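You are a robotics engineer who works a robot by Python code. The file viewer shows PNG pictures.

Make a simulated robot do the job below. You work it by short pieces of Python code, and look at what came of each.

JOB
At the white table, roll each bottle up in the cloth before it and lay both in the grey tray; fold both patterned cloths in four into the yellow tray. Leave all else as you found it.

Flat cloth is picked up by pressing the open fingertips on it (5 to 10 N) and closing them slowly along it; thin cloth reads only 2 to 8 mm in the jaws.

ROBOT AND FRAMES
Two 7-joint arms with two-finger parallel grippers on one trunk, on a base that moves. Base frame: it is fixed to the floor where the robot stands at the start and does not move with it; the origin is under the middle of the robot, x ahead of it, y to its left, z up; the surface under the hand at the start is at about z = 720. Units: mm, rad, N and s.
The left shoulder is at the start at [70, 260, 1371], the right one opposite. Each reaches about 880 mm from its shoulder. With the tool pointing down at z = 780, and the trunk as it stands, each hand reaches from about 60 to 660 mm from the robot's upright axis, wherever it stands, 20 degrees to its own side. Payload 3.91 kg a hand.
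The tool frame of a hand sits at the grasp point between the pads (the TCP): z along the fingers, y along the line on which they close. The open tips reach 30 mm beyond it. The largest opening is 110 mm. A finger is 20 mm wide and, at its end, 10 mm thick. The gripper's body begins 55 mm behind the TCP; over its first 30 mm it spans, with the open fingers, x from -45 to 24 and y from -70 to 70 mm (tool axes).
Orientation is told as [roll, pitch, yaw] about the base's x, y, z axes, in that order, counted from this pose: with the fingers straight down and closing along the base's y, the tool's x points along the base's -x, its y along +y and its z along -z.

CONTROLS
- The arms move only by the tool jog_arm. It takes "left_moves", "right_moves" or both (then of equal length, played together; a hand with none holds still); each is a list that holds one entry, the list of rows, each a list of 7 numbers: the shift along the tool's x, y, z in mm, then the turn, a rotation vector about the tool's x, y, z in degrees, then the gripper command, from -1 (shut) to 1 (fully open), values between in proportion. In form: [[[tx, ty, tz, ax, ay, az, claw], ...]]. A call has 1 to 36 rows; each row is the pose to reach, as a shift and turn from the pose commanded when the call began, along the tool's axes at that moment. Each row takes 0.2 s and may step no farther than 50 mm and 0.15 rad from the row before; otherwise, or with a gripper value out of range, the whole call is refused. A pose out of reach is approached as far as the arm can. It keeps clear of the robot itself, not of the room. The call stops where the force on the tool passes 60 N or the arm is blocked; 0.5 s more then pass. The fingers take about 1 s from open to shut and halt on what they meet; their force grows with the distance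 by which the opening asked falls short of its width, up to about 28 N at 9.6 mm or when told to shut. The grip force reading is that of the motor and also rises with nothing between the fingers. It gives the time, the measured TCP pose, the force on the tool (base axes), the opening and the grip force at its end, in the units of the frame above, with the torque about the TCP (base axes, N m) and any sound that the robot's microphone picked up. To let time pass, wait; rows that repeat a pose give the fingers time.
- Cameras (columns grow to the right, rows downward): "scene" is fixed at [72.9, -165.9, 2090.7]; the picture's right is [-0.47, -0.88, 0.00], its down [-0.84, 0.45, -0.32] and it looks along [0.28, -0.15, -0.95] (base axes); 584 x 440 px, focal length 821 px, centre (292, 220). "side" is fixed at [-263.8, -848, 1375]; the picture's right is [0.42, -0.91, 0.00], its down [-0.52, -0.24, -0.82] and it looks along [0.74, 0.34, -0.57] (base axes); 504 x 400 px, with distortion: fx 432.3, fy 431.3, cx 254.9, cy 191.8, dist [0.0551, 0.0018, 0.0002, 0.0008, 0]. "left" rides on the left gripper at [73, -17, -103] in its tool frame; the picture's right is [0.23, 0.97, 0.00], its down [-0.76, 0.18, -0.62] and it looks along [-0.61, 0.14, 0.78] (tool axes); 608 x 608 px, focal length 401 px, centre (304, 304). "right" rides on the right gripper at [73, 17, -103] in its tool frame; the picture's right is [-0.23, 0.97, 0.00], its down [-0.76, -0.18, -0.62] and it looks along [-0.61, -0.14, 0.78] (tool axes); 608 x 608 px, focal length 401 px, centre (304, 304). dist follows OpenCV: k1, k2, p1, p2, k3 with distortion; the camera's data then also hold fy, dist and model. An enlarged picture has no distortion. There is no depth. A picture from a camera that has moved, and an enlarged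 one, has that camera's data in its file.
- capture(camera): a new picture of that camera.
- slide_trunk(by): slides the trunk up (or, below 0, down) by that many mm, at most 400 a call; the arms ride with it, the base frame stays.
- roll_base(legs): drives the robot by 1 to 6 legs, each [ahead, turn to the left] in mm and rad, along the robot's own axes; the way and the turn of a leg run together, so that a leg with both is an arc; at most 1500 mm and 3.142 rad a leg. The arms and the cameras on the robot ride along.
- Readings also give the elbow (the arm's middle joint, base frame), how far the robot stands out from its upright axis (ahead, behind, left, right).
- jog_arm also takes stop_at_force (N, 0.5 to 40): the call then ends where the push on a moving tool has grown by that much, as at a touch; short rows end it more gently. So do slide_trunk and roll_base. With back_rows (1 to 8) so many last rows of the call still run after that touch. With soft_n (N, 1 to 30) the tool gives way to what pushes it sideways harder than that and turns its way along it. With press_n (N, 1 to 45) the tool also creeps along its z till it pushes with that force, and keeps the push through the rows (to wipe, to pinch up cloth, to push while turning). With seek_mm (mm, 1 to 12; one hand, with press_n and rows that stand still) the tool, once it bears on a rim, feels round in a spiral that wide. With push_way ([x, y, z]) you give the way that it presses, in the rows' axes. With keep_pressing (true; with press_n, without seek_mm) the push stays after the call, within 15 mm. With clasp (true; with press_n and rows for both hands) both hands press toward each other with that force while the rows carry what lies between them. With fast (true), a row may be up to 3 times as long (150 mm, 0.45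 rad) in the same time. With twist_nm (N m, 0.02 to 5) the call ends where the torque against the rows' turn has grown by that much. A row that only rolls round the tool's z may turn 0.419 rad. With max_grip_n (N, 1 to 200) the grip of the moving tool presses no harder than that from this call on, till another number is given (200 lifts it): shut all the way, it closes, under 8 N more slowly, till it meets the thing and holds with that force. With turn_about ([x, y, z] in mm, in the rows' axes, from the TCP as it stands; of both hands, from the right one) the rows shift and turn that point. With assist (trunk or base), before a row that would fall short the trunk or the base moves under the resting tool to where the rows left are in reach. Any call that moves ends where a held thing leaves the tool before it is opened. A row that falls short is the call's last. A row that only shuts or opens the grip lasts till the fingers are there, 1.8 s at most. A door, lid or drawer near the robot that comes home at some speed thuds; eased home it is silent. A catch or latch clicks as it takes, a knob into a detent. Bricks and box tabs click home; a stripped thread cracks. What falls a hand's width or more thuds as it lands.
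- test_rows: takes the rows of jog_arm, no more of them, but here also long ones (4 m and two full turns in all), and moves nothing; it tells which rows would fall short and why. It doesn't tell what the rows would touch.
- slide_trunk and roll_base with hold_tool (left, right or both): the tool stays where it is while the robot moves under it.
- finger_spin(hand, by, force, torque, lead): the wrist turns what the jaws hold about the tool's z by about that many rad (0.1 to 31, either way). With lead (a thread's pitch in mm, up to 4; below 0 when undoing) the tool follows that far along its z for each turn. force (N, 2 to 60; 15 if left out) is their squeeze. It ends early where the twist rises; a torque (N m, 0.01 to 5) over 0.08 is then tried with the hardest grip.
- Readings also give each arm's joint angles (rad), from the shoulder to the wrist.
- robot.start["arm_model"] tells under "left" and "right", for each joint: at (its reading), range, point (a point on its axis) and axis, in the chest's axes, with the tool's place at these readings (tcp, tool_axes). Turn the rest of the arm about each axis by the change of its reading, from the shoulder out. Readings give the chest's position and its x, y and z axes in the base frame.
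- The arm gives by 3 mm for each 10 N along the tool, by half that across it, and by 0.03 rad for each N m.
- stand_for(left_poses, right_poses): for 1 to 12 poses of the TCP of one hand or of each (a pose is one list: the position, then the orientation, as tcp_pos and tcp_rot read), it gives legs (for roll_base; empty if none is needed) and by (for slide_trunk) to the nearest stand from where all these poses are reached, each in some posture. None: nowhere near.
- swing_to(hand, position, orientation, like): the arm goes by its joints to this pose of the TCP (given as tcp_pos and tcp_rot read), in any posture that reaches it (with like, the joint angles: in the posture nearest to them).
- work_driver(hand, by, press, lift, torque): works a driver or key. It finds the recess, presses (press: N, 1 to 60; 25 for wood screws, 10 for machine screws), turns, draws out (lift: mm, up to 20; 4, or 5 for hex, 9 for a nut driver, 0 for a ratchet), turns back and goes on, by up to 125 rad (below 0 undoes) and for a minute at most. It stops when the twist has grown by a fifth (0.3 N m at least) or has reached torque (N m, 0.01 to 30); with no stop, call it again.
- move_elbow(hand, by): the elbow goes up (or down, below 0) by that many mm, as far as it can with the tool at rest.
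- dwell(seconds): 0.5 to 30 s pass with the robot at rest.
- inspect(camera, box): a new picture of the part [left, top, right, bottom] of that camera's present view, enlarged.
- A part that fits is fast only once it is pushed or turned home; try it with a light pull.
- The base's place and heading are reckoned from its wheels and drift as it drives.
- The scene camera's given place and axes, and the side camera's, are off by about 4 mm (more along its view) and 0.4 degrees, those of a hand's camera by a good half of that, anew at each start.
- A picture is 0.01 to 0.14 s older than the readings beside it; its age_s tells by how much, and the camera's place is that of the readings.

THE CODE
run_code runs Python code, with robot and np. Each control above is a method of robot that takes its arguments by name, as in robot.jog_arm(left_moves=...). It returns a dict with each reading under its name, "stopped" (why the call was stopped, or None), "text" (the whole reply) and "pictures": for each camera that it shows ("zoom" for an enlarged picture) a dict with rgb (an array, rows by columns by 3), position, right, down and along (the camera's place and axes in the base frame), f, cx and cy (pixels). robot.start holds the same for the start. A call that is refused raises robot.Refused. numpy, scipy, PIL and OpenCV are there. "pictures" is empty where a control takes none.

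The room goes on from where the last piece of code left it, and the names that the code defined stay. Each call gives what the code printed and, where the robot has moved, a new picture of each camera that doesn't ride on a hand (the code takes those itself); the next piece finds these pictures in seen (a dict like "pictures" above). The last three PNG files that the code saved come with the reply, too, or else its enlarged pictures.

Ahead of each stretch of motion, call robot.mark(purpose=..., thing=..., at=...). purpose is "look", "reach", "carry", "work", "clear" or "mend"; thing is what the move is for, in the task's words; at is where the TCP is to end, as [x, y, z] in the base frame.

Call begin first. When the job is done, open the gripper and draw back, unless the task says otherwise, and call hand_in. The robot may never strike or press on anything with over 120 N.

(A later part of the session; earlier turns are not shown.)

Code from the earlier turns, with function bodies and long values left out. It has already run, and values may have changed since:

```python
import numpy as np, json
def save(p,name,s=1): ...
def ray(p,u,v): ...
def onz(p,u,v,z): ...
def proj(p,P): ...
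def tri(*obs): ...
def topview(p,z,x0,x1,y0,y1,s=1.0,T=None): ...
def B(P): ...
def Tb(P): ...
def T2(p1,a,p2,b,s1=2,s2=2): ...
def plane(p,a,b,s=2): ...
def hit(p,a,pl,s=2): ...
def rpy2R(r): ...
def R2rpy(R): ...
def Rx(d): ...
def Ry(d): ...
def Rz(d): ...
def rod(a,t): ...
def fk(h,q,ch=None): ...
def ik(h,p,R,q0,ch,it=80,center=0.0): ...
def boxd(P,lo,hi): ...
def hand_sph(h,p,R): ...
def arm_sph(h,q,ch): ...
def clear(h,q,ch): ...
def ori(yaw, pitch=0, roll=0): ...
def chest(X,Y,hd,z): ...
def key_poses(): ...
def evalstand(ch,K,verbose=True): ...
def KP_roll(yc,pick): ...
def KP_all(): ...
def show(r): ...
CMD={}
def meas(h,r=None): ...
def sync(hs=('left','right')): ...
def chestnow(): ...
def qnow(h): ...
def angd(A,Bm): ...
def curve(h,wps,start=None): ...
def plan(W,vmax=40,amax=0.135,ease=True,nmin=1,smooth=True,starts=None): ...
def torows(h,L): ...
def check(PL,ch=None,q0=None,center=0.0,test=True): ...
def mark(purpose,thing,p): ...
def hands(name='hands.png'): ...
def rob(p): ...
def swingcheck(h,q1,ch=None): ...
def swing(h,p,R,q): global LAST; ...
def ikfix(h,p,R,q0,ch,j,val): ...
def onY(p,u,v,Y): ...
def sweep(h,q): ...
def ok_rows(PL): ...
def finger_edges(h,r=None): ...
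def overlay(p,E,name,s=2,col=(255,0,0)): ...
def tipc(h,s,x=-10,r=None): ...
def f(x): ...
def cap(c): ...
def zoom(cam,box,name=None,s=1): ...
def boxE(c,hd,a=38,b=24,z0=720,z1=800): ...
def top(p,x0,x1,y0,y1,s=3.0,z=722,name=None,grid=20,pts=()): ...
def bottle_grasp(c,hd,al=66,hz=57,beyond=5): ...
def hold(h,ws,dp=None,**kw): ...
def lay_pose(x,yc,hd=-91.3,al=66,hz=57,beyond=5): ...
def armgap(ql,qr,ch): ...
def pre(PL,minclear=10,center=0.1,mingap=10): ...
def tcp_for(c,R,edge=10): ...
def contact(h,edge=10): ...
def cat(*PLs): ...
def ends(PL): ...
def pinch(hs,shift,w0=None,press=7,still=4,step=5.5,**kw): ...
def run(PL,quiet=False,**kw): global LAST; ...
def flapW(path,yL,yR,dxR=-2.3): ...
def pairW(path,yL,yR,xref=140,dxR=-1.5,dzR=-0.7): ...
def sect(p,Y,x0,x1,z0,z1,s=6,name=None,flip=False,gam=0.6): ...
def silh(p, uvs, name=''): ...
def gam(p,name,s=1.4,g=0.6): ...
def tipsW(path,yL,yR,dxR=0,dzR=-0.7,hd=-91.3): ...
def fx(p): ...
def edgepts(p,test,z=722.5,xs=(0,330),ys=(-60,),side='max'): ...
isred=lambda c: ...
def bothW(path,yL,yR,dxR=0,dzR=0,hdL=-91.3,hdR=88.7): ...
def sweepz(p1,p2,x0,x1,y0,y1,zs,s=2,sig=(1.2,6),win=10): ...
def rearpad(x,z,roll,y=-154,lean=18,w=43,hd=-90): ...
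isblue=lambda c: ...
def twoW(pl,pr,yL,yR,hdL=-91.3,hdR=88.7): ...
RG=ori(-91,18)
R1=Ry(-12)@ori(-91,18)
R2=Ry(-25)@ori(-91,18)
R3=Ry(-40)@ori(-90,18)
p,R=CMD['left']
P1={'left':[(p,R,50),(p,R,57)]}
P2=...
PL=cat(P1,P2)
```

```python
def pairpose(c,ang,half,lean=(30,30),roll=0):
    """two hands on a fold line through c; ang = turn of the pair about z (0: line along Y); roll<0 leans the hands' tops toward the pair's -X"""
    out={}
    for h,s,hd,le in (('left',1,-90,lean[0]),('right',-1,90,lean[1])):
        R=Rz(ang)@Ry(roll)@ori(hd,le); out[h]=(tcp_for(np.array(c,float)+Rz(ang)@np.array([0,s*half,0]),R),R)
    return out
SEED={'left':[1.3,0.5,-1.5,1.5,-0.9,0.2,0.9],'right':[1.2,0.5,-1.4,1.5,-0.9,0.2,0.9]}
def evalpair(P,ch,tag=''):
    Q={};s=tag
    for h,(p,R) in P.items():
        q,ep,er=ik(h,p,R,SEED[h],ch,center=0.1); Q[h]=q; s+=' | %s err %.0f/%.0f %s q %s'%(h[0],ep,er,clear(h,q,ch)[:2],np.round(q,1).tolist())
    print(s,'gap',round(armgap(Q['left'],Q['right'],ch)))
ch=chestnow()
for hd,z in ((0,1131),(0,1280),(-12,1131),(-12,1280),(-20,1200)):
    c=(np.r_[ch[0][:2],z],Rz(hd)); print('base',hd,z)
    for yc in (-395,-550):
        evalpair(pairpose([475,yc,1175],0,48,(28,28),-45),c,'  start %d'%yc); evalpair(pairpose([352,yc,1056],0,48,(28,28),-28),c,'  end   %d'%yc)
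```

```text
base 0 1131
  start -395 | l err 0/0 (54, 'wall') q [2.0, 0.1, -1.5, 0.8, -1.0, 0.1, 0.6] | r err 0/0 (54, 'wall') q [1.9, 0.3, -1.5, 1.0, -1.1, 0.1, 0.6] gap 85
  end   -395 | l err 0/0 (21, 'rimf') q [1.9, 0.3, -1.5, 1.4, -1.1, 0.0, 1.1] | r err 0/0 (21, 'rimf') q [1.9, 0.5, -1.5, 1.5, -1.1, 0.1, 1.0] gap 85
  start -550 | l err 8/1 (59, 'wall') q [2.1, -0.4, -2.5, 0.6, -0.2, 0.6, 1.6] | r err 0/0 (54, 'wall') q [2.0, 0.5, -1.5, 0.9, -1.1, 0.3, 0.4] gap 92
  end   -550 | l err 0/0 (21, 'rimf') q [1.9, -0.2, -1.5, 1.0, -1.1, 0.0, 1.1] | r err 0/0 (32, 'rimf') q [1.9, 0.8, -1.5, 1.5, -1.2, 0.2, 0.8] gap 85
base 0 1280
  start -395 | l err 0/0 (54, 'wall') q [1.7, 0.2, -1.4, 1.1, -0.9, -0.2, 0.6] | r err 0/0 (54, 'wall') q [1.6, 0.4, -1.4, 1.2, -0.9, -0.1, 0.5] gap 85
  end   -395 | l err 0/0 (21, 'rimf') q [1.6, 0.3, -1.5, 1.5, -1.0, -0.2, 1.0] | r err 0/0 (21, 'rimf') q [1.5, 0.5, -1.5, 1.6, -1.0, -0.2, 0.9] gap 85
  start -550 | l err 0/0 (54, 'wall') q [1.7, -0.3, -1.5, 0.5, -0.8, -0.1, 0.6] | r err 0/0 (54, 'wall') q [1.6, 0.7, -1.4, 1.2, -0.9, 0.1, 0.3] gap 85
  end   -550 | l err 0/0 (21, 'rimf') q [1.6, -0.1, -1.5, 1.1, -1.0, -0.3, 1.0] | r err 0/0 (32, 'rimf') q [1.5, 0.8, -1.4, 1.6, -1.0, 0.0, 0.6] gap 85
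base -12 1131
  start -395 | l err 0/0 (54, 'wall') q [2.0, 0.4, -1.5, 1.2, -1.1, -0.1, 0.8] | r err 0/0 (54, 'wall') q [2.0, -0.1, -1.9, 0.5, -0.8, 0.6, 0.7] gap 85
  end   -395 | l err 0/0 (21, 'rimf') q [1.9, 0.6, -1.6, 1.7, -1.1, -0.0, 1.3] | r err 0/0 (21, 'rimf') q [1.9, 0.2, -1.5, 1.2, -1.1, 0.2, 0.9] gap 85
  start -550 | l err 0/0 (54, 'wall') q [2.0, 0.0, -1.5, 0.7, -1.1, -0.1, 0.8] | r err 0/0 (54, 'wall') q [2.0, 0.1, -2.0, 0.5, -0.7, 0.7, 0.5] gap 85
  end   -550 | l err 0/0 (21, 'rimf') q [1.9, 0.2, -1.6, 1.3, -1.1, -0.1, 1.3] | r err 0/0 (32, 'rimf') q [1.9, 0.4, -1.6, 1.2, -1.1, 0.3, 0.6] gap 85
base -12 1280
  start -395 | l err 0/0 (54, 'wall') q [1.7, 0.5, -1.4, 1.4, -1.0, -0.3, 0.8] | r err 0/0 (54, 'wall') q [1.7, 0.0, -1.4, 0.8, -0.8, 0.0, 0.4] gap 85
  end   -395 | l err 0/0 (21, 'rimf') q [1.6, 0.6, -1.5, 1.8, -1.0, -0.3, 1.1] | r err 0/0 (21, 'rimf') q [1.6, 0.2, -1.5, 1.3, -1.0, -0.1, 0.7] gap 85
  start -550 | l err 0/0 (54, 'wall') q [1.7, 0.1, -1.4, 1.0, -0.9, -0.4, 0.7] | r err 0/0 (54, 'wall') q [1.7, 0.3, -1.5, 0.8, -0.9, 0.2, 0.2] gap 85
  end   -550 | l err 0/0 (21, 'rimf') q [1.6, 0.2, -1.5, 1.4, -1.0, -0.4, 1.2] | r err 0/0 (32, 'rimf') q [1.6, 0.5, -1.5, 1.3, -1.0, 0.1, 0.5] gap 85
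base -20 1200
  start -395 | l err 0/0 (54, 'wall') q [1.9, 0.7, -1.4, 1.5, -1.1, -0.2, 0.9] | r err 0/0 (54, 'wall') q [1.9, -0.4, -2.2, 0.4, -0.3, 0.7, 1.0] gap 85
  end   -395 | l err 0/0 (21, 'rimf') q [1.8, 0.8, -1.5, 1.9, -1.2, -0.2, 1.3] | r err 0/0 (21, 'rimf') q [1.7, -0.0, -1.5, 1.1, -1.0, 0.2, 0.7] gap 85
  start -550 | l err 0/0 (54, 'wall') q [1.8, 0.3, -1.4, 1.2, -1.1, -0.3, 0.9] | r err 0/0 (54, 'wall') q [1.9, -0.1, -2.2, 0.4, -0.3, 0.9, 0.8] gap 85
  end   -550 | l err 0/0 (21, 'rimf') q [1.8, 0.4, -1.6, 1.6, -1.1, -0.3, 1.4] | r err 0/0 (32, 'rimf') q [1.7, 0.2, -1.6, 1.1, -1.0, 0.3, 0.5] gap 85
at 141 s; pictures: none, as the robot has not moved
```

```python
c=chestnow()
evalpair(pairpose([164,-556,722],0,92,(35,35)),c,'pinch1')
evalpair(pairpose([164,-556,870],0,92,(35,35)),c,'lift1 ')
for ang in (90,-90,60,-60,45,-45):
    print('ang',ang)
    for lean in ((25,-15),(15,0)) if abs(ang)==90 else ((25,10),(20,20)):
        le=lean if ang>0 else lean[::-1]
        for roll in (-35,35):
            evalpair(pairpose([145,-345,728],ang,92,le,roll),c,'  lay wide %s roll %d'%(le,roll))
        evalpair(pairpose([95,-345,722],ang,48,(20,10) if ang>0 else (10,20)),c,'  pinch narrow')
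```

```text
pinch1 | l err 0/0 (47, 'table') q [1.2, 0.1, -1.5, 1.5, -0.9, -0.2, 1.2] | r err 0/0 (69, 'table') q [1.1, 1.1, -1.4, 1.7, -1.0, 0.2, 0.6] gap 199
lift1  | l err 0/0 (70, 'shelf') q [1.5, 0.1, -1.5, 1.7, -1.0, -0.0, 1.5] | r err 0/0 (76, 'shelf') q [1.5, 1.2, -1.4, 1.9, -1.2, 0.4, 0.9] gap 199
ang 90
  lay wide (25, -15) roll -35 | l err 106/21 (20, 'table') q [1.4, -0.4, -2.1, 1.3, -1.4, -0.2, 3.0] | r err 0/0 (30, 'table') q [1.1, 0.5, -1.5, 1.7, -0.8, -0.4, -0.5] gap -18
  lay wide (25, -15) roll 35 | l err 0/0 (34, 'table') q [0.8, 0.4, -1.4, 2.3, -0.9, -1.1, 2.8] | r err 29/7 (41, 'table') q [1.5, -0.4, -2.2, 1.2, -1.4, -0.0, -0.1] gap 49
  pinch narrow | l err 73/14 (16, 'table') q [1.0, 0.1, -1.5, 1.9, -1.4, -0.9, 3.0] | r err 0/0 (68, 'shelf') q [1.5, -0.0, -2.0, 1.5, -1.2, 0.2, -0.0] gap 2
  lay wide (15, 0) roll -35 | l err 90/20 (33, 'table') q [1.5, -0.4, -2.1, 1.3, -1.4, -0.0, 3.0] | r err 0/0 (32, 'shelf') q [1.3, 0.4, -1.6, 1.5, -0.8, 0.0, -0.5] gap 4
  lay wide (15, 0) roll 35 | l err 0/0 (39, 'table') q [0.9, 0.4, -1.4, 2.2, -1.0, -0.8, 2.9] | r err 65/11 (58, 'table') q [1.7, -0.4, -2.5, 1.2, -1.1, 0.5, -0.0] gap 76
  pinch narrow | l err 73/14 (16, 'table') q [1.0, 0.1, -1.5, 1.9, -1.4, -0.9, 3.0] | r err 0/0 (68, 'shelf') q [1.5, -0.0, -2.0, 1.5, -1.2, 0.2, -0.0] gap 2
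ang -90
  lay wide (-15, 25) roll -35 | l err 0/0 (30, 'table') q [1.2, 0.4, -1.6, 1.7, -0.7, -0.4, -0.5] | r err 111/22 (17, 'table') q [1.5, -0.4, -2.2, 1.3, -1.4, -0.1, 3.0] gap -30
  lay wide (-15, 25) roll 35 | l err 40/10 (44, 'table') q [1.5, -0.4, -2.2, 1.2, -1.4, -0.1, -0.1] | r err 0/0 (34, 'table') q [0.8, 0.5, -1.4, 2.3, -0.9, -1.1, 2.8] gap 58
  pinch narrow | l err 0/0 (71, 'shelf') q [1.5, -0.1, -2.0, 1.4, -1.2, 0.2, -0.1] | r err 77/15 (8, 'table') q [0.9, 0.2, -1.5, 1.9, -1.4, -0.9, 3.0] gap 5
  lay wide (0, 15) roll -35 | l err 0/0 (34, 'shelf') q [1.3, 0.3, -1.7, 1.4, -0.8, 0.1, -0.5] | r err 94/20 (28, 'table') q [1.5, -0.4, -2.2, 1.3, -1.4, 0.1, 3.0] gap -5
  lay wide (0, 15) roll 35 | l err 85/14 (58, 'shelf') q [1.7, -0.4, -2.5, 1.2, -1.0, 0.4, -0.0] | r err 0/0 (39, 'table') q [0.9, 0.5, -1.4, 2.2, -1.0, -0.8, 2.9] gap 94
  pinch narrow | l err 0/0 (71, 'shelf') q [1.5, -0.1, -2.0, 1.4, -1.2, 0.2, -0.1] | r err 77/15 (8, 'table') q [0.9, 0.2, -1.5, 1.9, -1.4, -0.9, 3.0] gap 5
ang 60
  lay wide (25, 10) roll -35 | l err 70/13 (27, 'table') q [1.5, -0.3, -2.2, 1.8, -1.4, -0.5, 3.0] | r err 0/0 (40, 'table') q [1.2, 0.6, -1.5, 1.7, -0.8, -0.2, -0.1] gap 60
  lay wide (25, 10) roll 35 | l err 0/0 (34, 'table') q [0.9, 0.6, -1.3, 2.1, -0.9, -0.4, 2.2] | r err 38/7 (16, 'shelf') q [1.6, -0.4, -2.5, 0.8, -1.4, 0.9, 0.1] gap 123
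  pinch narrow | l err 12/2 (72, 'table') q [1.3, 0.1, -1.8, 2.1, -1.4, -0.7, 3.0] | r err 0/0 (71, 'shelf') q [1.5, 0.1, -1.9, 1.7, -1.2, 0.0, 0.5] gap 27
  lay wide (20, 20) roll -35 | l err 63/12 (32, 'table') q [1.5, -0.4, -2.2, 1.7, -1.4, -0.4, 3.0] | r err 0/0 (37, 'table') q [1.2, 0.5, -1.5, 1.6, -0.8, 0.1, -0.2] gap 75
  lay wide (20, 20) roll 35 | l err 0/0 (37, 'table') q [0.9, 0.6, -1.4, 2.1, -0.9, -0.3, 2.3] | r err 44/8 (9, 'shelf') q [1.5, -0.4, -2.5, 0.7, -1.4, 1.0, -0.0] gap 112
  pinch narrow | l err 12/2 (72, 'table') q [1.3, 0.1, -1.8, 2.1, -1.4, -0.7, 3.0] | r err 0/0 (71, 'shelf') q [1.5, 0.1, -1.9, 1.7, -1.2, 0.0, 0.5] gap 27
ang -60
  lay wide (10, 25) roll -35 | l err 0/0 (40, 'table') q [1.2, 0.5, -1.6, 1.7, -0.8, -0.2, -0.1] | r err 78/15 (26, 'table') q [1.5, -0.3, -2.2, 1.8, -1.4, -0.5, 3.0] gap 54
  lay wide (10, 25) roll 35 | l err 53/10 (22, 'shelf') q [1.6, -0.4, -2.5, 1.0, -1.2, 0.9, 0.2] | r err 0/0 (34, 'table') q [0.8, 0.7, -1.3, 2.2, -0.9, -0.4, 2.2] gap 123
  pinch narrow | l err 0/0 (74, 'shelf') q [1.5, 0.0, -1.9, 1.6, -1.2, 0.1, 0.5] | r err 18/4 (67, 'table') q [1.3, 0.2, -1.7, 2.1, -1.4, -0.7, 3.0] gap 24
  lay wide (20, 20) roll -35 | l err 0/0 (37, 'table') q [1.2, 0.5, -1.6, 1.5, -0.8, 0.1, -0.2] | r err 72/14 (30, 'table') q [1.5, -0.3, -2.2, 1.7, -1.4, -0.4, 3.0] gap 64
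  lay wide (20, 20) roll 35 | l err 59/10 (19, 'shelf') q [1.6, -0.4, -2.5, 0.9, -1.1, 1.0, 0.3] | r err 0/0 (37, 'table') q [0.9, 0.7, -1.3, 2.1, -0.9, -0.4, 2.3] gap 101
  pinch narrow | l err 0/0 (74, 'shelf') q [1.5, 0.0, -1.9, 1.6, -1.2, 0.1, 0.5] | r err 18/4 (67, 'table') q [1.3, 0.2, -1.7, 2.1, -1.4, -0.7, 3.0] gap 24
ang 45
  lay wide (25, 10) roll -35 | l err 44/9 (32, 'table') q [1.5, -0.2, -2.3, 2.0, -1.4, -0.8, 3.0] | r err 0/0 (40, 'table') q [1.1, 0.6, -1.5, 1.9, -0.8, -0.5, 0.1] gap 98
  lay wide (25, 10) roll 35 | l err 0/0 (34, 'table') q [1.0, 0.6, -1.4, 2.0, -0.9, -0.1, 2.0] | r err 25/5 (13, 'shelf') q [1.5, -0.4, -2.5, 0.7, -1.4, 1.0, 0.2] gap 115
  pinch narrow | l err 0/0 (79, 'table') q [1.4, 0.1, -1.9, 2.2, -1.2, -0.7, 2.7] | r err 0/0 (80, 'shelf') q [1.5, 0.2, -1.9, 1.7, -1.2, -0.0, 0.8] gap 37
  lay wide (20, 20) roll -35 | l err 41/8 (36, 'table') q [1.6, -0.3, -2.2, 2.0, -1.4, -0.6, 3.0] | r err 0/0 (37, 'table') q [1.1, 0.6, -1.4, 1.8, -0.8, -0.2, 0.0] gap 107
  lay wide (20, 20) roll 35 | l err 0/0 (37, 'table') q [1.1, 0.6, -1.4, 1.9, -1.0, -0.0, 2.0] | r err 72/10 (-7, 'shelf') q [1.6, -0.2, -2.5, 1.0, -0.8, 1.3, 0.7] gap 94
  pinch narrow | l err 0/0 (79, 'table') q [1.4, 0.1, -1.9, 2.2, -1.2, -0.7, 2.7] | r err 0/0 (80, 'shelf') q [1.5, 0.2, -1.9, 1.7, -1.2, -0.0, 0.8] gap 37
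ang -45
  lay wide (10, 25) roll -35 | l err 0/0 (40, 'table') q [1.1, 0.5, -1.5, 1.8, -0.8, -0.4, 0.1] | r err 52/10 (32, 'table') q [1.5, -0.2, -2.2, 2.1, -1.4, -0.8, 3.0] gap 94
  lay wide (10, 25) roll 35 | l err 35/7 (12, 'shelf') q [1.5, -0.4, -2.5, 0.8, -1.3, 1.0, 0.3] | r err 0/0 (34, 'table') q [0.9, 0.7, -1.3, 2.0, -0.9, -0.1, 2.0] gap 127
  pinch narrow | l err 0/0 (83, 'shelf') q [1.5, 0.1, -1.9, 1.7, -1.1, 0.0, 0.7] | r err 0/0 (79, 'table') q [1.4, 0.2, -1.9, 2.2, -1.2, -0.7, 2.8] gap 37
  lay wide (20, 20) roll -35 | l err 0/0 (37, 'table') q [1.1, 0.6, -1.5, 1.7, -0.8, -0.1, 0.0] | r err 49/10 (35, 'table') q [1.5, -0.2, -2.2, 2.0, -1.4, -0.6, 3.0] gap 102
  lay wide (20, 20) roll 35 | l err 88/13 (-4, 'shelf') q [1.7, -0.3, -2.5, 1.0, -0.7, 1.3, 0.8] | r err 0/0 (37, 'table') q [1.0, 0.7, -1.4, 2.0, -1.0, -0.1, 2.0] gap 87
  pinch narrow | l err 0/0 (83, 'shelf') q [1.5, 0.1, -1.9, 1.7, -1.1, 0.0, 0.7] | r err 0/0 (79, 'table') q [1.4, 0.2, -1.9, 2.2, -1.2, -0.7, 2.8] gap 37
at 141 s; pictures: none, as the robot has not moved
```

```python
def pairpose(c,ang,half,lean=(30,30),roll=(0,0),yaw=(0,0)):
    out={}
    if np.isscalar(roll): roll=(roll,roll)
    for h,s,hd,le,ro,yw in (('left',1,-90,lean[0],roll[0],yaw[0]),('right',-1,90,lean[1],roll[1],yaw[1])):
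        R=Rz(ang+yw)@Ry(ro)@ori(hd,le); out[h]=(tcp_for(np.array(c,float)+Rz(ang)@np.array([0,s*half,0]),R),R)
    return out
def pairWP(steps):
    W={'left':[],'right':[]}
    for P,w in steps:
        for h in W: W[h].append((P[h][0],P[h][1],w))
    return W
def simulate(W,start,q0,vmax=30,ch=None,every=3):
    ch=ch or chestnow(); PL=plan(W,starts=start,vmax=vmax); q=dict(q0); n=len(PL['left'])
    for i in range(n):
        s='%2d'%i
        for h in ('left','right'):
            p,R,w=PL[h][i]; q[h],ep,er=ik(h,p,R,q[h],ch,it=40,center=0.1); s+=' | %s e%.0f %s %s'%(h[0],ep,clear(h,q[h],ch),np.round(q[h],1).tolist())
        if i%every==0 or i==n-1: print(s,'gap',round(armgap(q['left'],q['right'],ch)))
    return PL,q
P0=pairpose([164,-557,722],-0.8,95,(35,35))
q0={h:ik(h,P0[h][0],P0[h][1],SEED[h],c,center=0.1)[0] for h in P0}
u=np.array([0.707,-0.707,0]); C=np.array([92,-335,0])
steps=[(pairpose([164,-552,790],-3,96,(33,35),(-4,0)),0),(pairpose([168,-510,866],-20,96,(24,35),(-20,-5)),0),(pairpose(C+128*u+[0,0,858],-45,96,(12,35),(-42,-10)),0),
       (pairpose(C+85*u+[0,0,805],-45,96,(12,35),(-42,-10)),0),(pairpose(C+35*u+[0,0,752],-45,96,(15,35),(-40,-12)),0),(pairpose(C+[0,0,728],-45,96,(20,35),(-35,-14)),0)]
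_,q1=simulate(pairWP(steps),{h:(*P0[h],0) for h in P0},q0)
evalpair(pairpose(C+66*u+[0,0,722],45,48,(25,15)),c,'pinch2')
```

```text
0 | l e0 (63, 'table', 0) [1.2, 0.1, -1.5, 1.5, -1.0, -0.2, 1.2] | r e0 (85, 'table', 10) [1.1, 1.1, -1.4, 1.8, -1.0, 0.2, 0.7] gap 205
 3 | l e0 (81, 'shelf', 17) [1.5, 0.1, -1.6, 1.7, -1.0, -0.1, 1.3] | r e0 (114, 'rwall', 22) [1.2, 1.2, -1.3, 2.0, -1.0, 0.2, 1.0] gap 198
 6 | l e0 (58, 'shelf', 13) [1.6, 0.2, -1.6, 1.8, -1.0, -0.2, 0.9] | r e0 (127, 'rwall', 22) [1.4, 1.1, -1.4, 2.4, -1.0, -0.2, 1.6] gap 180
 9 | l e0 (60, 'shelf', 10) [1.4, 0.4, -1.5, 1.8, -0.9, -0.3, 0.3] | r e23 (146, 'shelf', 1) [2.1, 0.4, -2.5, 2.5, -0.4, -0.8, 2.4] gap 146
12 | l e0 (87, 'table', 2) [1.1, 0.5, -1.4, 1.9, -0.8, -0.4, 0.2] | r e17 (102, 'table', 0) [1.8, 0.0, -2.5, 2.5, -0.7, -1.1, 2.8] gap 153
15 | l e0 (40, 'table', 2) [1.0, 0.6, -1.4, 1.9, -0.9, -0.3, 0.0] | r e24 (65, 'table', 0) [1.6, -0.1, -2.5, 2.4, -0.8, -1.2, 3.0] gap 171
16 | l e0 (37, 'table', 2) [1.0, 0.6, -1.4, 1.9, -0.9, -0.3, 0.0] | r e27 (61, 'table', 8) [1.6, -0.1, -2.5, 2.4, -0.8, -1.2, 3.0] gap 172
pinch2 | l err 0/0 (68, 'table') q [1.3, 0.2, -1.7, 2.0, -1.2, -0.7, 2.5] | r err 0/0 (29, 'shelf') q [1.5, 0.3, -1.8, 1.6, -1.1, 0.1, 0.5] gap 55
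at 141 s; pictures: none, as the robot has not moved
```

```python
for C,rr,yw,le in ((np.array([105,-375,0]),0,12,30),(np.array([105,-400,0]),-8,15,30),(np.array([115,-375,0]),-8,18,28)):
    print(C,rr,yw,le)
    steps=[(pairpose([164,-554,790],-3,96,(33,35),(-4,0)),0),(pairpose([175,-525,866],-20,96,(24,33),(-22,0),(0,yw/2)),0),(pairpose(C+128*u+[0,0,858],-45,96,(12,le),(-42,rr),(0,yw)),0),
       (pairpose(C+85*u+[0,0,805],-45,96,(12,le),(-42,rr),(0,yw)),0),(pairpose(C+35*u+[0,0,752],-45,96,(15,le),(-40,rr),(0,yw)),0),(pairpose(C+[0,0,728],-45,96,(20,le),(-35,rr),(0,yw)),0)]
    _,q1=simulate(pairWP(steps),{h:(*P0[h],0) for h in P0},q0,every=4)
    evalpair(pairpose(C+66*u+[0,0,722],45,48,(27,8)),c,'pinch2')
```

```text
[ 105 -375    0] 0 12 30
 0 | l e0 (63, 'table', 0) [1.2, 0.1, -1.5, 1.5, -1.0, -0.2, 1.2] | r e0 (85, 'table', 10) [1.1, 1.1, -1.4, 1.8, -1.0, 0.2, 0.7] gap 205
 4 | l e0 (70, 'shelf', 13) [1.5, 0.1, -1.6, 1.7, -1.0, -0.2, 1.2] | r e0 (102, 'shelf', 1) [1.3, 1.2, -1.4, 2.1, -1.1, 0.2, 1.1] gap 190
 8 | l e0 (44, 'shelf', 13) [1.4, 0.2, -1.5, 1.7, -0.9, -0.3, 0.5] | r e0 (119, 'shelf', 1) [1.5, 1.0, -1.5, 2.4, -1.1, -0.2, 1.8] gap 162
12 | l e0 (86, 'shelf', 17) [1.2, 0.4, -1.4, 1.8, -0.8, -0.4, 0.2] | r e0 (124, 'table', 0) [1.4, 0.8, -1.7, 2.4, -1.0, -0.6, 2.0] gap 159
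16 | l e0 (37, 'table', 2) [1.0, 0.5, -1.4, 1.8, -0.9, -0.3, 0.1] | r e0 (73, 'table', 0) [1.2, 0.6, -1.8, 2.4, -1.0, -0.9, 2.1] gap 170
pinch2 | l err 0/0 (64, 'table') q [1.2, 0.1, -1.7, 1.9, -1.2, -0.7, 2.4] | r err 0/0 (34, 'shelf') q [1.5, 0.3, -1.9, 1.6, -1.2, 0.0, 0.6] gap 46
[ 105 -400    0] -8 15 30
 0 | l e0 (63, 'table', 0) [1.2, 0.1, -1.5, 1.5, -1.0, -0.2, 1.2] | r e0 (85, 'table', 10) [1.1, 1.1, -1.4, 1.8, -1.0, 0.2, 0.7] gap 205
 4 | l e0 (70, 'shelf', 13) [1.5, 0.1, -1.6, 1.7, -1.0, -0.2, 1.2] | r e0 (101, 'shelf', 1) [1.4, 1.2, -1.4, 2.1, -1.1, 0.2, 1.1] gap 190
 8 | l e0 (44, 'shelf', 13) [1.4, 0.2, -1.5, 1.7, -0.9, -0.3, 0.5] | r e0 (125, 'shelf', 1) [1.5, 1.1, -1.5, 2.4, -1.1, -0.2, 1.7] gap 162
12 | l e0 (84, 'shelf', 17) [1.2, 0.3, -1.4, 1.8, -0.8, -0.5, 0.2] | r e0 (120, 'table', 0) [1.8, 0.7, -2.5, 2.5, -0.4, -0.8, 1.8] gap 158
16 | l e0 (37, 'table', 2) [1.0, 0.5, -1.4, 1.8, -0.9, -0.3, 0.1] | r e0 (73, 'table', 0) [1.3, 0.6, -2.0, 2.5, -0.9, -1.0, 2.1] gap 168
pinch2 | l err 0/0 (64, 'table') q [1.2, 0.0, -1.7, 1.8, -1.2, -0.7, 2.4] | r err 0/0 (33, 'shelf') q [1.5, 0.4, -1.9, 1.7, -1.2, 0.0, 0.5] gap 46
[ 115 -375    0] -8 18 28
 0 | l e0 (63, 'table', 0) [1.2, 0.1, -1.5, 1.5, -1.0, -0.2, 1.2] | r e0 (85, 'table', 10) [1.1, 1.1, -1.4, 1.8, -1.0, 0.2, 0.7] gap 205
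 4 | l e0 (70, 'shelf', 13) [1.5, 0.1, -1.6, 1.7, -1.0, -0.2, 1.2] | r e0 (102, 'shelf', 1) [1.4, 1.2, -1.4, 2.1, -1.1, 0.2, 1.1] gap 189
 8 | l e0 (37, 'shelf', 13) [1.4, 0.2, -1.5, 1.7, -0.9, -0.3, 0.5] | r e0 (116, 'shelf', 1) [1.5, 1.0, -1.5, 2.4, -1.1, -0.2, 1.7] gap 157
12 | l e0 (78, 'shelf', 17) [1.2, 0.4, -1.4, 1.8, -0.8, -0.4, 0.1] | r e0 (125, 'table', 0) [1.5, 0.7, -1.8, 2.4, -1.1, -0.7, 2.0] gap 154
16 | l e0 (37, 'table', 2) [1.0, 0.5, -1.4, 1.8, -0.9, -0.3, 0.0] | r e0 (70, 'table', 0) [1.3, 0.5, -2.0, 2.4, -1.0, -1.0, 2.2] gap 162
pinch2 | l err 0/0 (64, 'table') q [1.2, 0.1, -1.6, 1.9, -1.2, -0.7, 2.3] | r err 0/0 (25, 'shelf') q [1.5, 0.3, -1.9, 1.6, -1.2, 0.0, 0.5] gap 46
at 141 s; pictures: none, as the robot has not moved
```

```python
Pa=pairpose([164.5,-557.5,752],-0.8,95,(35,35)); Pb=pairpose([164.5,-557.5,729],-0.8,95,(35,35))
PL=plan({'left':[(np.array([160,-400,850.]),ori(-90.8,35),32),(*Pa['left'],32),(*Pb['left'],32)],'right':[(np.array([130,-655,805.]),ori(89,35),32),(*Pa['right'],32),(*Pb['right'],32)]})
if pre(PL):
    mark('reach','middle line of the checked cloth',PL['left'][-1][0]); r=run(PL); HL,HR=hands()
    Zs=zoom('scene',[400,90,584,290]); top(Zs,0,330,-700,-410,3,z=723,name='z3.png')
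```

```text
left rows 10 min clear (54, 'table', 0, 9) max err 0.0 q [1.19, 0.07, -1.52, 1.45, -0.94, -0.18, 1.15] elbow [101. -77. 991.]
right rows 10 min clear (76, 'table', 10, 9) max err 0.0 q [1.09, 1.09, -1.4, 1.73, -0.99, 0.24, 0.63] elbow [ -44. -919. 1043.]
arm gap 205
test: every row is in reach
stopped: None | clock 143.1
left T [ 165.  -453.4  759.3] F [ 1.  -0.7  0. ] w 32.2 gf 0.1 q [1.382, 0.047, -1.854, 1.504, -0.663, -0.047, 1.349]
right T [ 164.  -661.4  759.1] F [ 0.4  0.8 -0.7] w 32.5 gf 0.1 q [0.929, 1.063, -1.138, 1.707, -1.126, 0.201, 0.581]
  clear {'left': (54, 'table', 0), 'right': (77, 'table', 10)} tips {'left': [164.7, -462.5, 729.0], 'right': [164.0, -652.3, 728.8]}
at 143 s; pictures: scene, side, hands.png, z3.png
```

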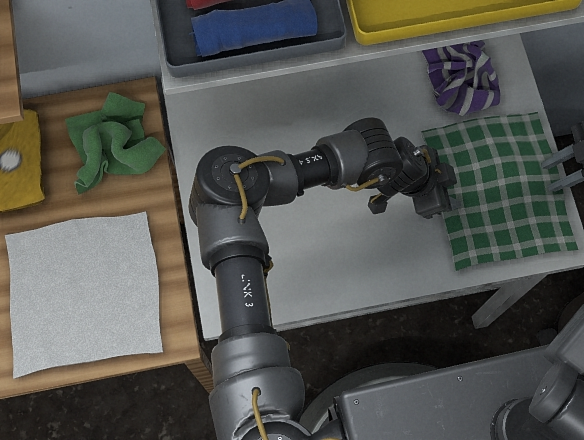

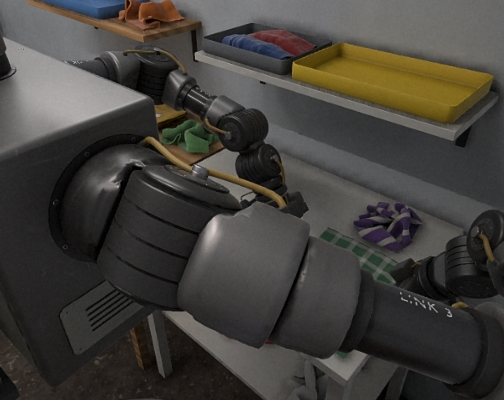

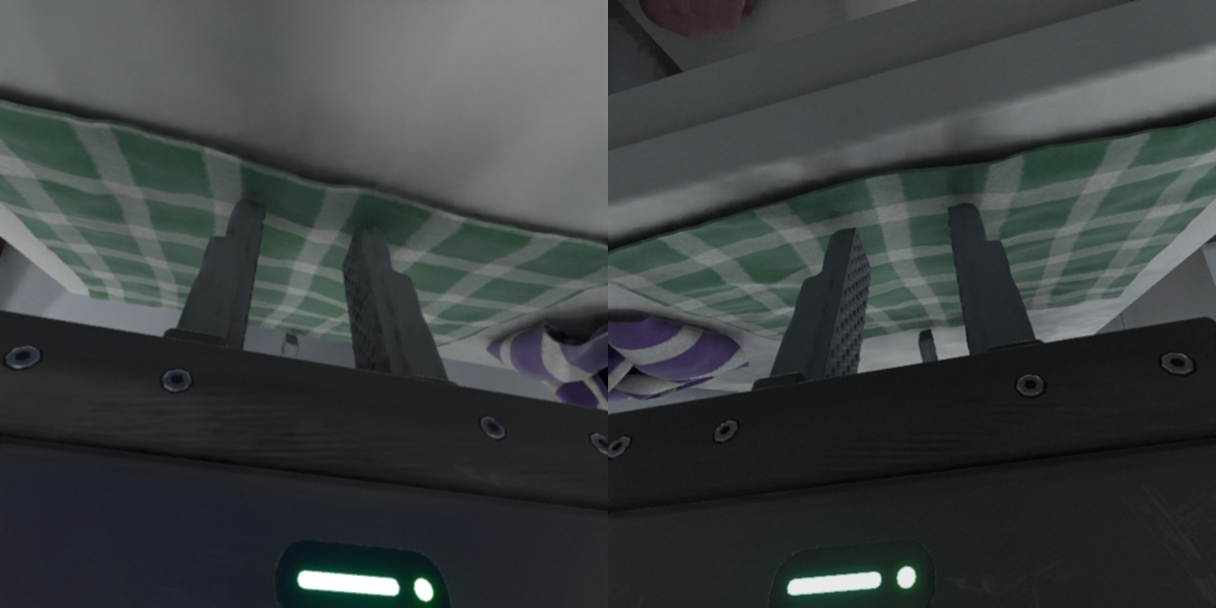

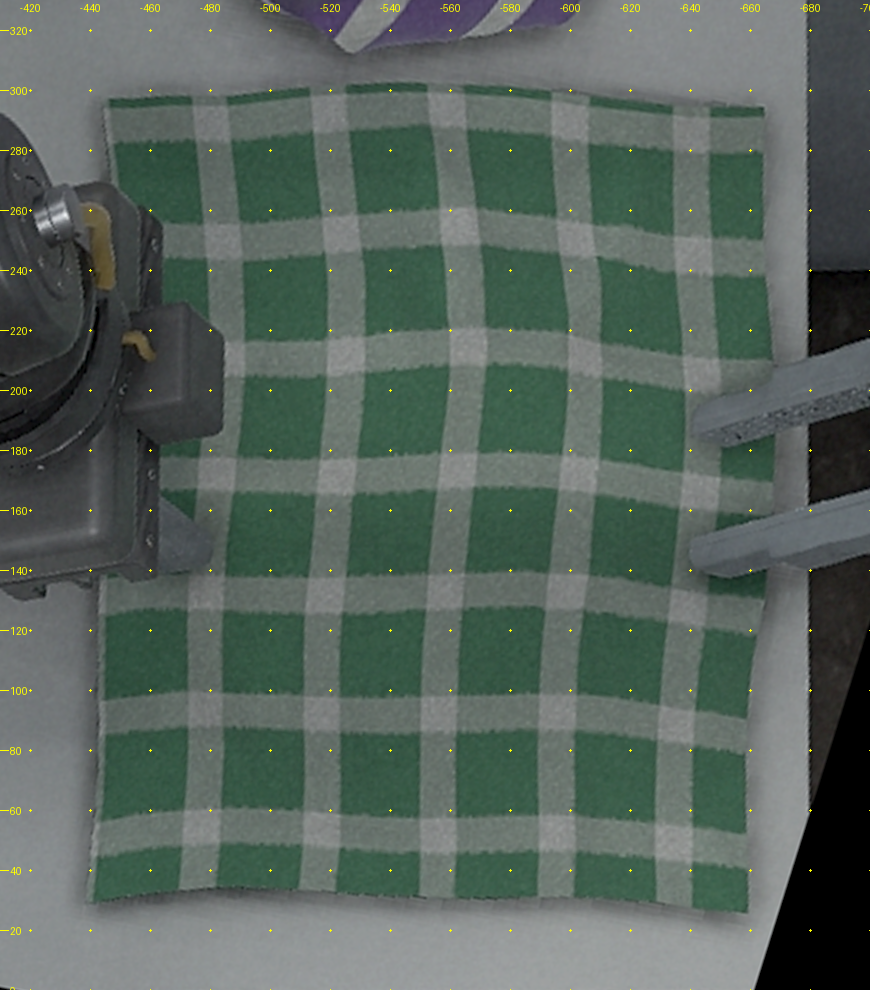

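```python
print(Tb(onz(HL,336,207,722)),Tb(onz(HL,225,180,722)),Tb(onz(HR,888-608,200,722)),Tb(onz(HR,1002-608,185,722)))
mark('work','fold the checked cloth in half',PL['left'][-1][0]+[0,0,-7])
r=pinch(['left','right'],{'left':[0,0,0],'right':[0,0,0]},still=3,press=7.5); HL,HR=hands()
Zs=zoom('scene',[400,90,584,290]); top(Zs,0,330,-700,-410,3,z=723,name='z3.png')
```

```text
[ 173.6 -463.1  722. ] [ 132.3 -461.3  722. ] [ 168.5 -654.7  722. ] [ 127.2 -647.6  722. ]
 resync left off [-0.7 -0.7 -8.9] 0.005
 resync right off [  0.3   1.5 -10.1] 0.01
stopped: None | clock 150.7
left T [ 165.4 -453.8  752.1] F [ 0.9 -0.4  6.7] w 2.0 gf 27.2 q [1.365, 0.045, -1.859, 1.484, -0.653, -0.045, 1.323]
right T [ 163.2 -660.7  751.4] F [-1.  -0.3  8.7] w 2.4 gf 9.4 q [0.915, 1.054, -1.143, 1.691, -1.117, 0.194, 0.564]
  clear {'left': (46, 'table', 0), 'right': (68, 'table', 10)} tips {'left': [165.3, -463.0, 721.8], 'right': [163.3, -651.7, 721.1]}
at 151 s; pictures: scene, side, hands.png, z3.png
```

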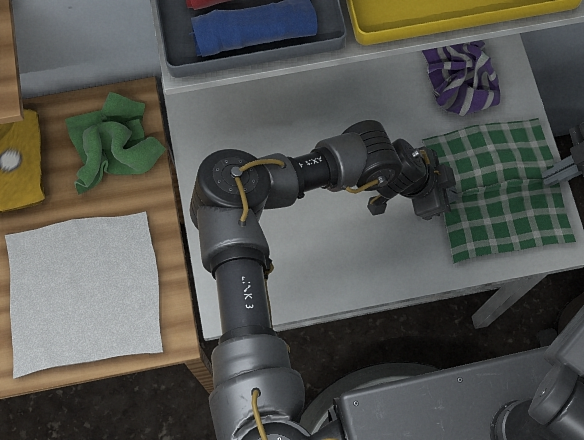

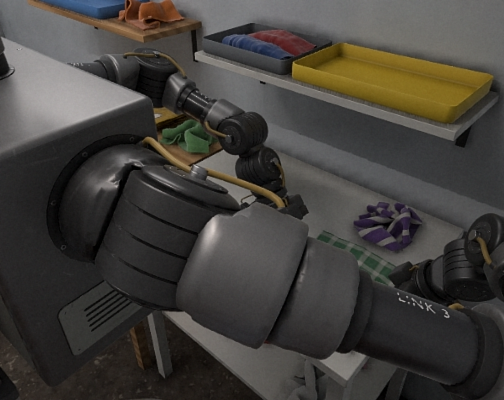

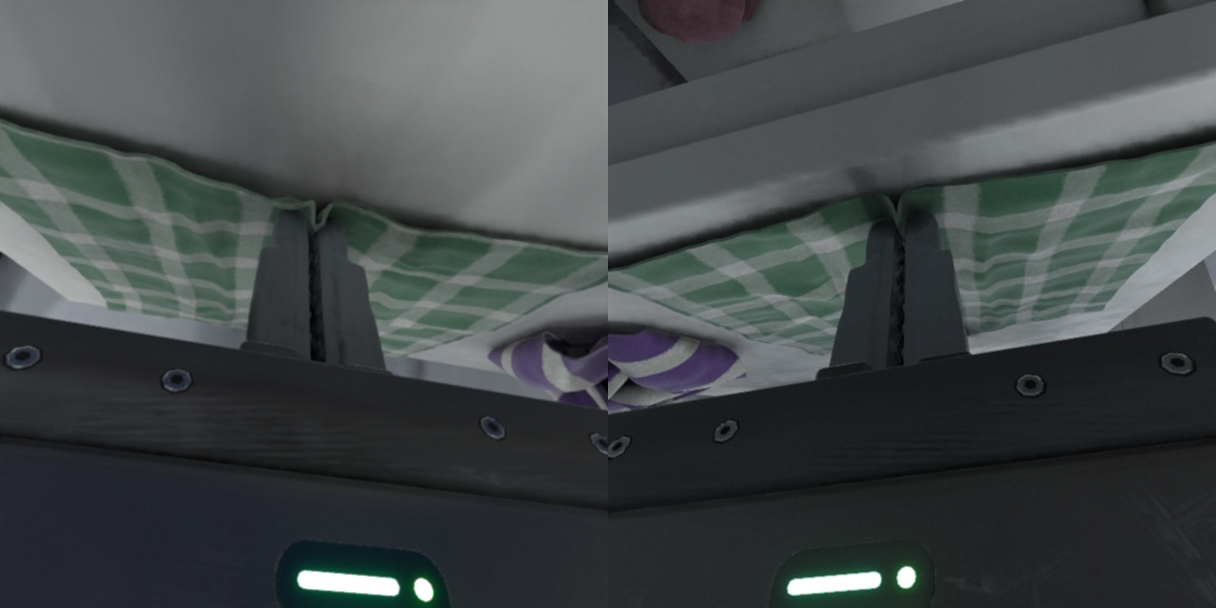

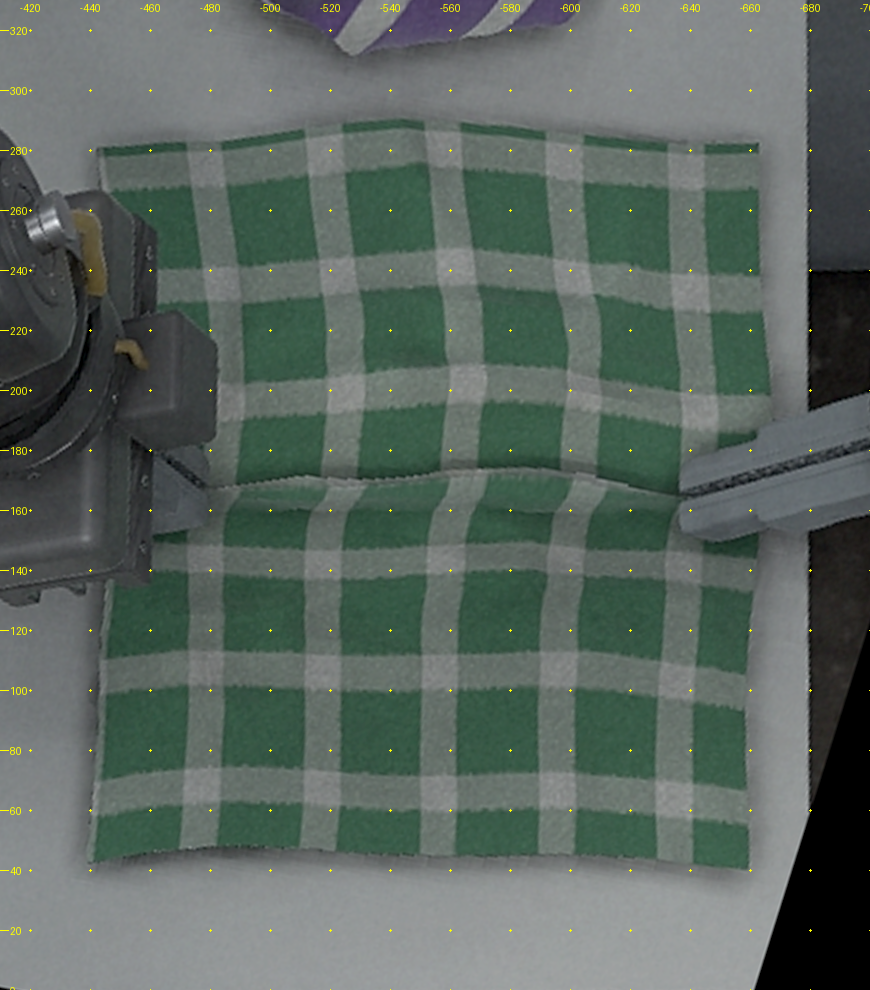

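```python
C=np.array([105,-375,0]); rr,yw,le=0,12,30
steps=[(pairpose([164.5,-557,745],-0.8,94.6,(35,35)),0),(pairpose([164,-554,800],-3,95,(33,35),(-4,0)),0),(pairpose([175,-525,868],-20,95,(24,33),(-22,0),(0,yw/2)),0),(pairpose(C+128*u+[0,0,860],-45,95,(12,le),(-42,rr),(0,yw)),0)]
PL=plan(pairWP(steps),vmax=24)
if pre(PL):
    mark('work','fold the checked cloth in half',pairpose(C+[0,0,728],-45,95,(20,le),(-35,rr),(0,yw))['left'][0]); r=run(PL); HL,HR=hands()
    Zs=zoom('scene',[340,80,584,300]); gam(Zs,'z1.png',1.8,0.8)
```

```text
left rows 12 min clear (48, 'shelf', 13, 10) max err 0.0 q [1.38, 0.29, -1.47, 1.71, -0.88, -0.33, 0.32] elbow [ 110.    6. 1064.]
right rows 12 min clear (78, 'table', 10, 0) max err 0.0 q [1.56, 0.94, -1.59, 2.39, -1.08, -0.26, 1.99] elbow [  22. -882. 1129.]
arm gap 156
test: every row is in reach
 resync left off [-0.4  1.  -2.9] 0.006
stopped: None | clock 153.6
left T [ 244.9 -384.9  880.5] F [-1.4 -2.9 -0.3] w 2.0 gf 28.1 q [1.655, 0.255, -1.922, 1.749, -0.506, -0.223, 0.506]
right T [ 124.6 -538.8  889.3] F [ 1.6  2.1 -1. ] w 2.3 gf 9.2 q [1.333, 0.925, -1.272, 2.402, -1.271, -0.253, 1.995]
  clear {'left': (50, 'shelf', 13), 'right': (127, 'shelf', 1)} tips {'left': [262.2, -397.5, 857.2], 'right': [128.1, -533.4, 858.3]}
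at 154 s; pictures: scene, side, hands.png, z1.png
```

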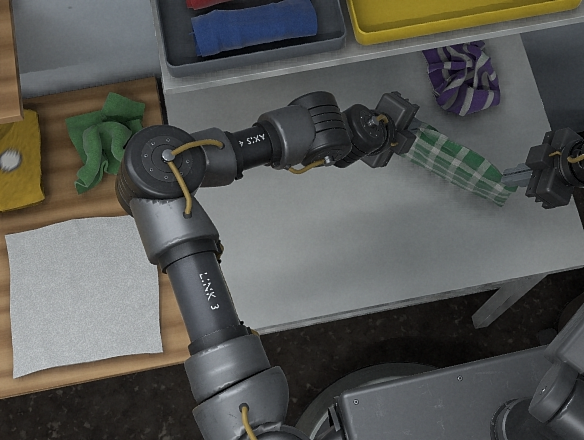

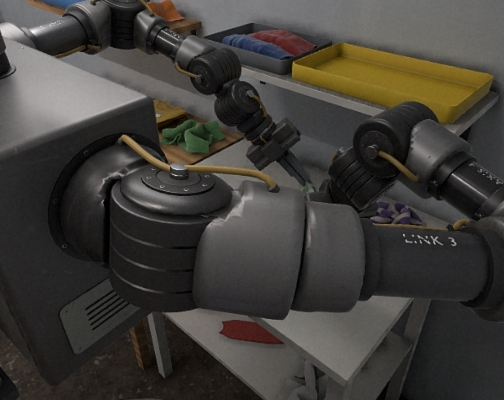

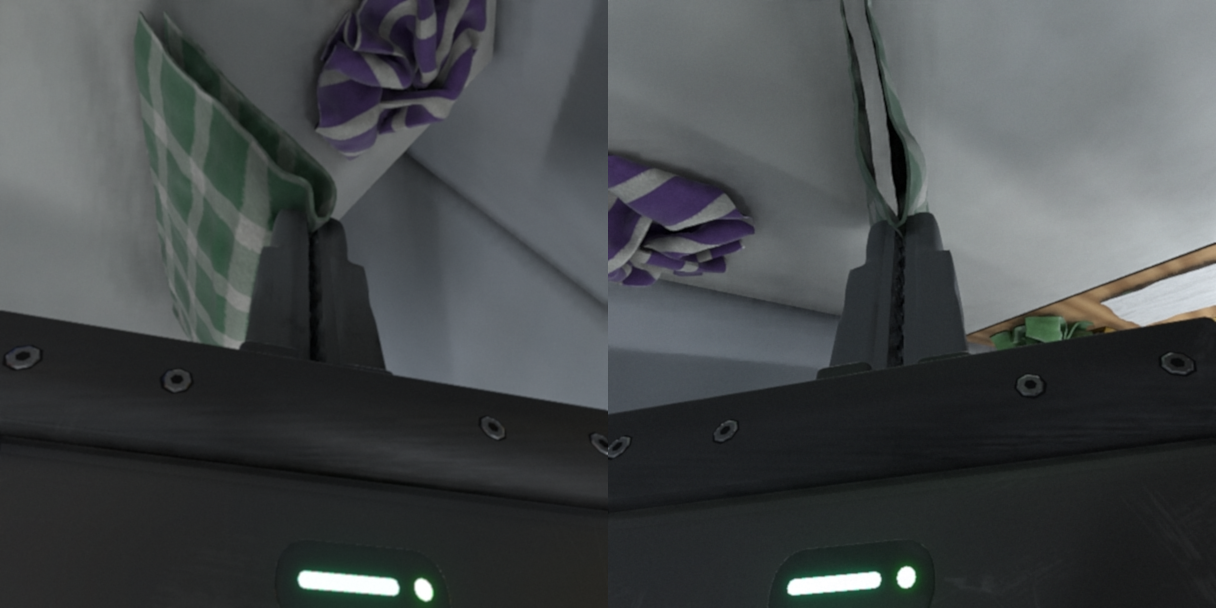

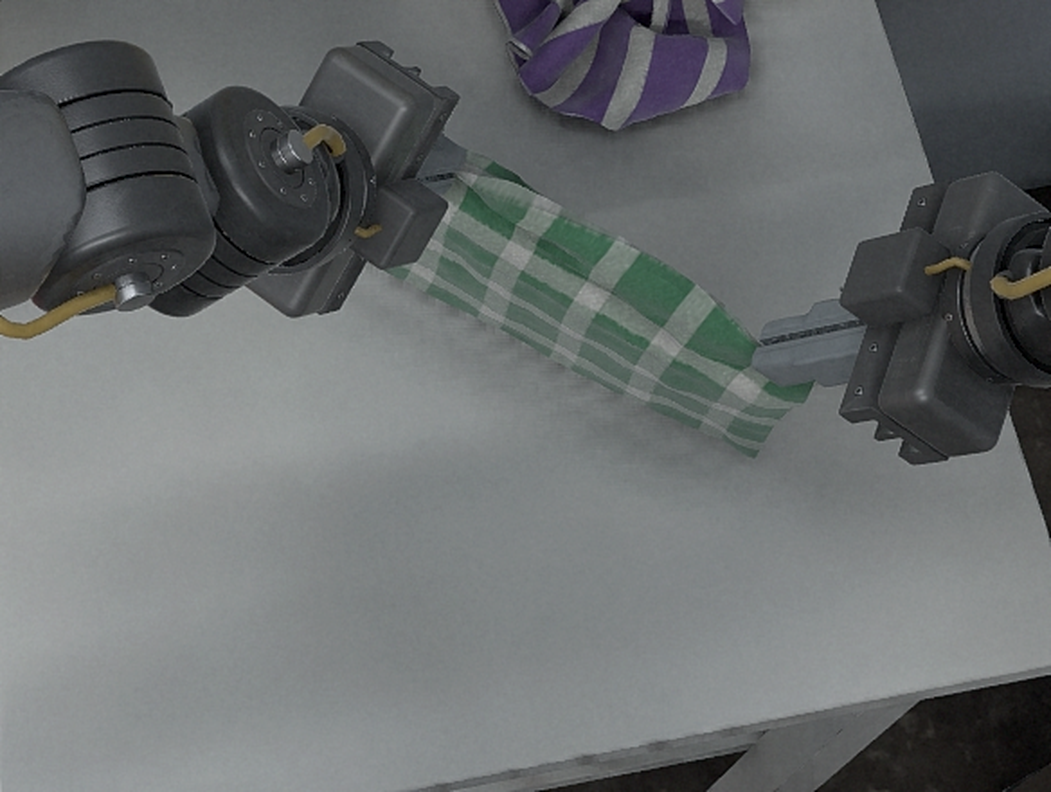

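```python
steps=[(pairpose(C+s*u+[0,0,z],-45,94.2,(ll,le),(ro,rr),(0,yw)),0) for s,z,ll,ro in ((118,846,12,-42),(94,828,12,-42),(56,786,13,-42),(22,748,16,-40),(-2,729,20,-36))]
PL=plan(pairWP(steps),vmax=18)
if pre(PL):
    r=run(PL); HL,HR=hands()
    Zs=zoom('scene',[320,100,560,320]); top(Zs,0,330,-600,-250,3,z=724,name='z1.png')
```

```text
left rows 12 min clear (36, 'table', 2, 11) max err 0.0 q [1.01, 0.54, -1.37, 1.86, -0.87, -0.31, 0.04] elbow [ 34.  95. 955.]
right rows 12 min clear (74, 'table', 0, 11) max err 0.0 q [1.23, 0.58, -1.83, 2.42, -0.98, -0.88, 2.13] elbow [  82. -776. 1013.]
arm gap 154
test: every row is in reach
 resync right off [-1.2 -1.6 -1.3] 0.006
stopped: None | clock 156.9
left T [ 158.  -293.3  755. ] F [-0.2 -1.5  0.2] w 2.0 gf 27.9 q [1.447, 0.476, -2.08, 1.89, -0.333, -0.204, 0.258]
right T [  32.4 -447.1  758.7] F [ 1.3  1.3 -0.5] w 2.3 gf 9.5 q [1.037, 0.604, -1.552, 2.435, -1.232, -0.86, 2.147]
  clear {'left': (37, 'table', 2), 'right': (73, 'table', 0)} tips {'left': [170.5, -307.0, 729.4], 'right': [35.8, -441.7, 727.7]}
at 157 s; pictures: scene, side, hands.png, z1.png
```

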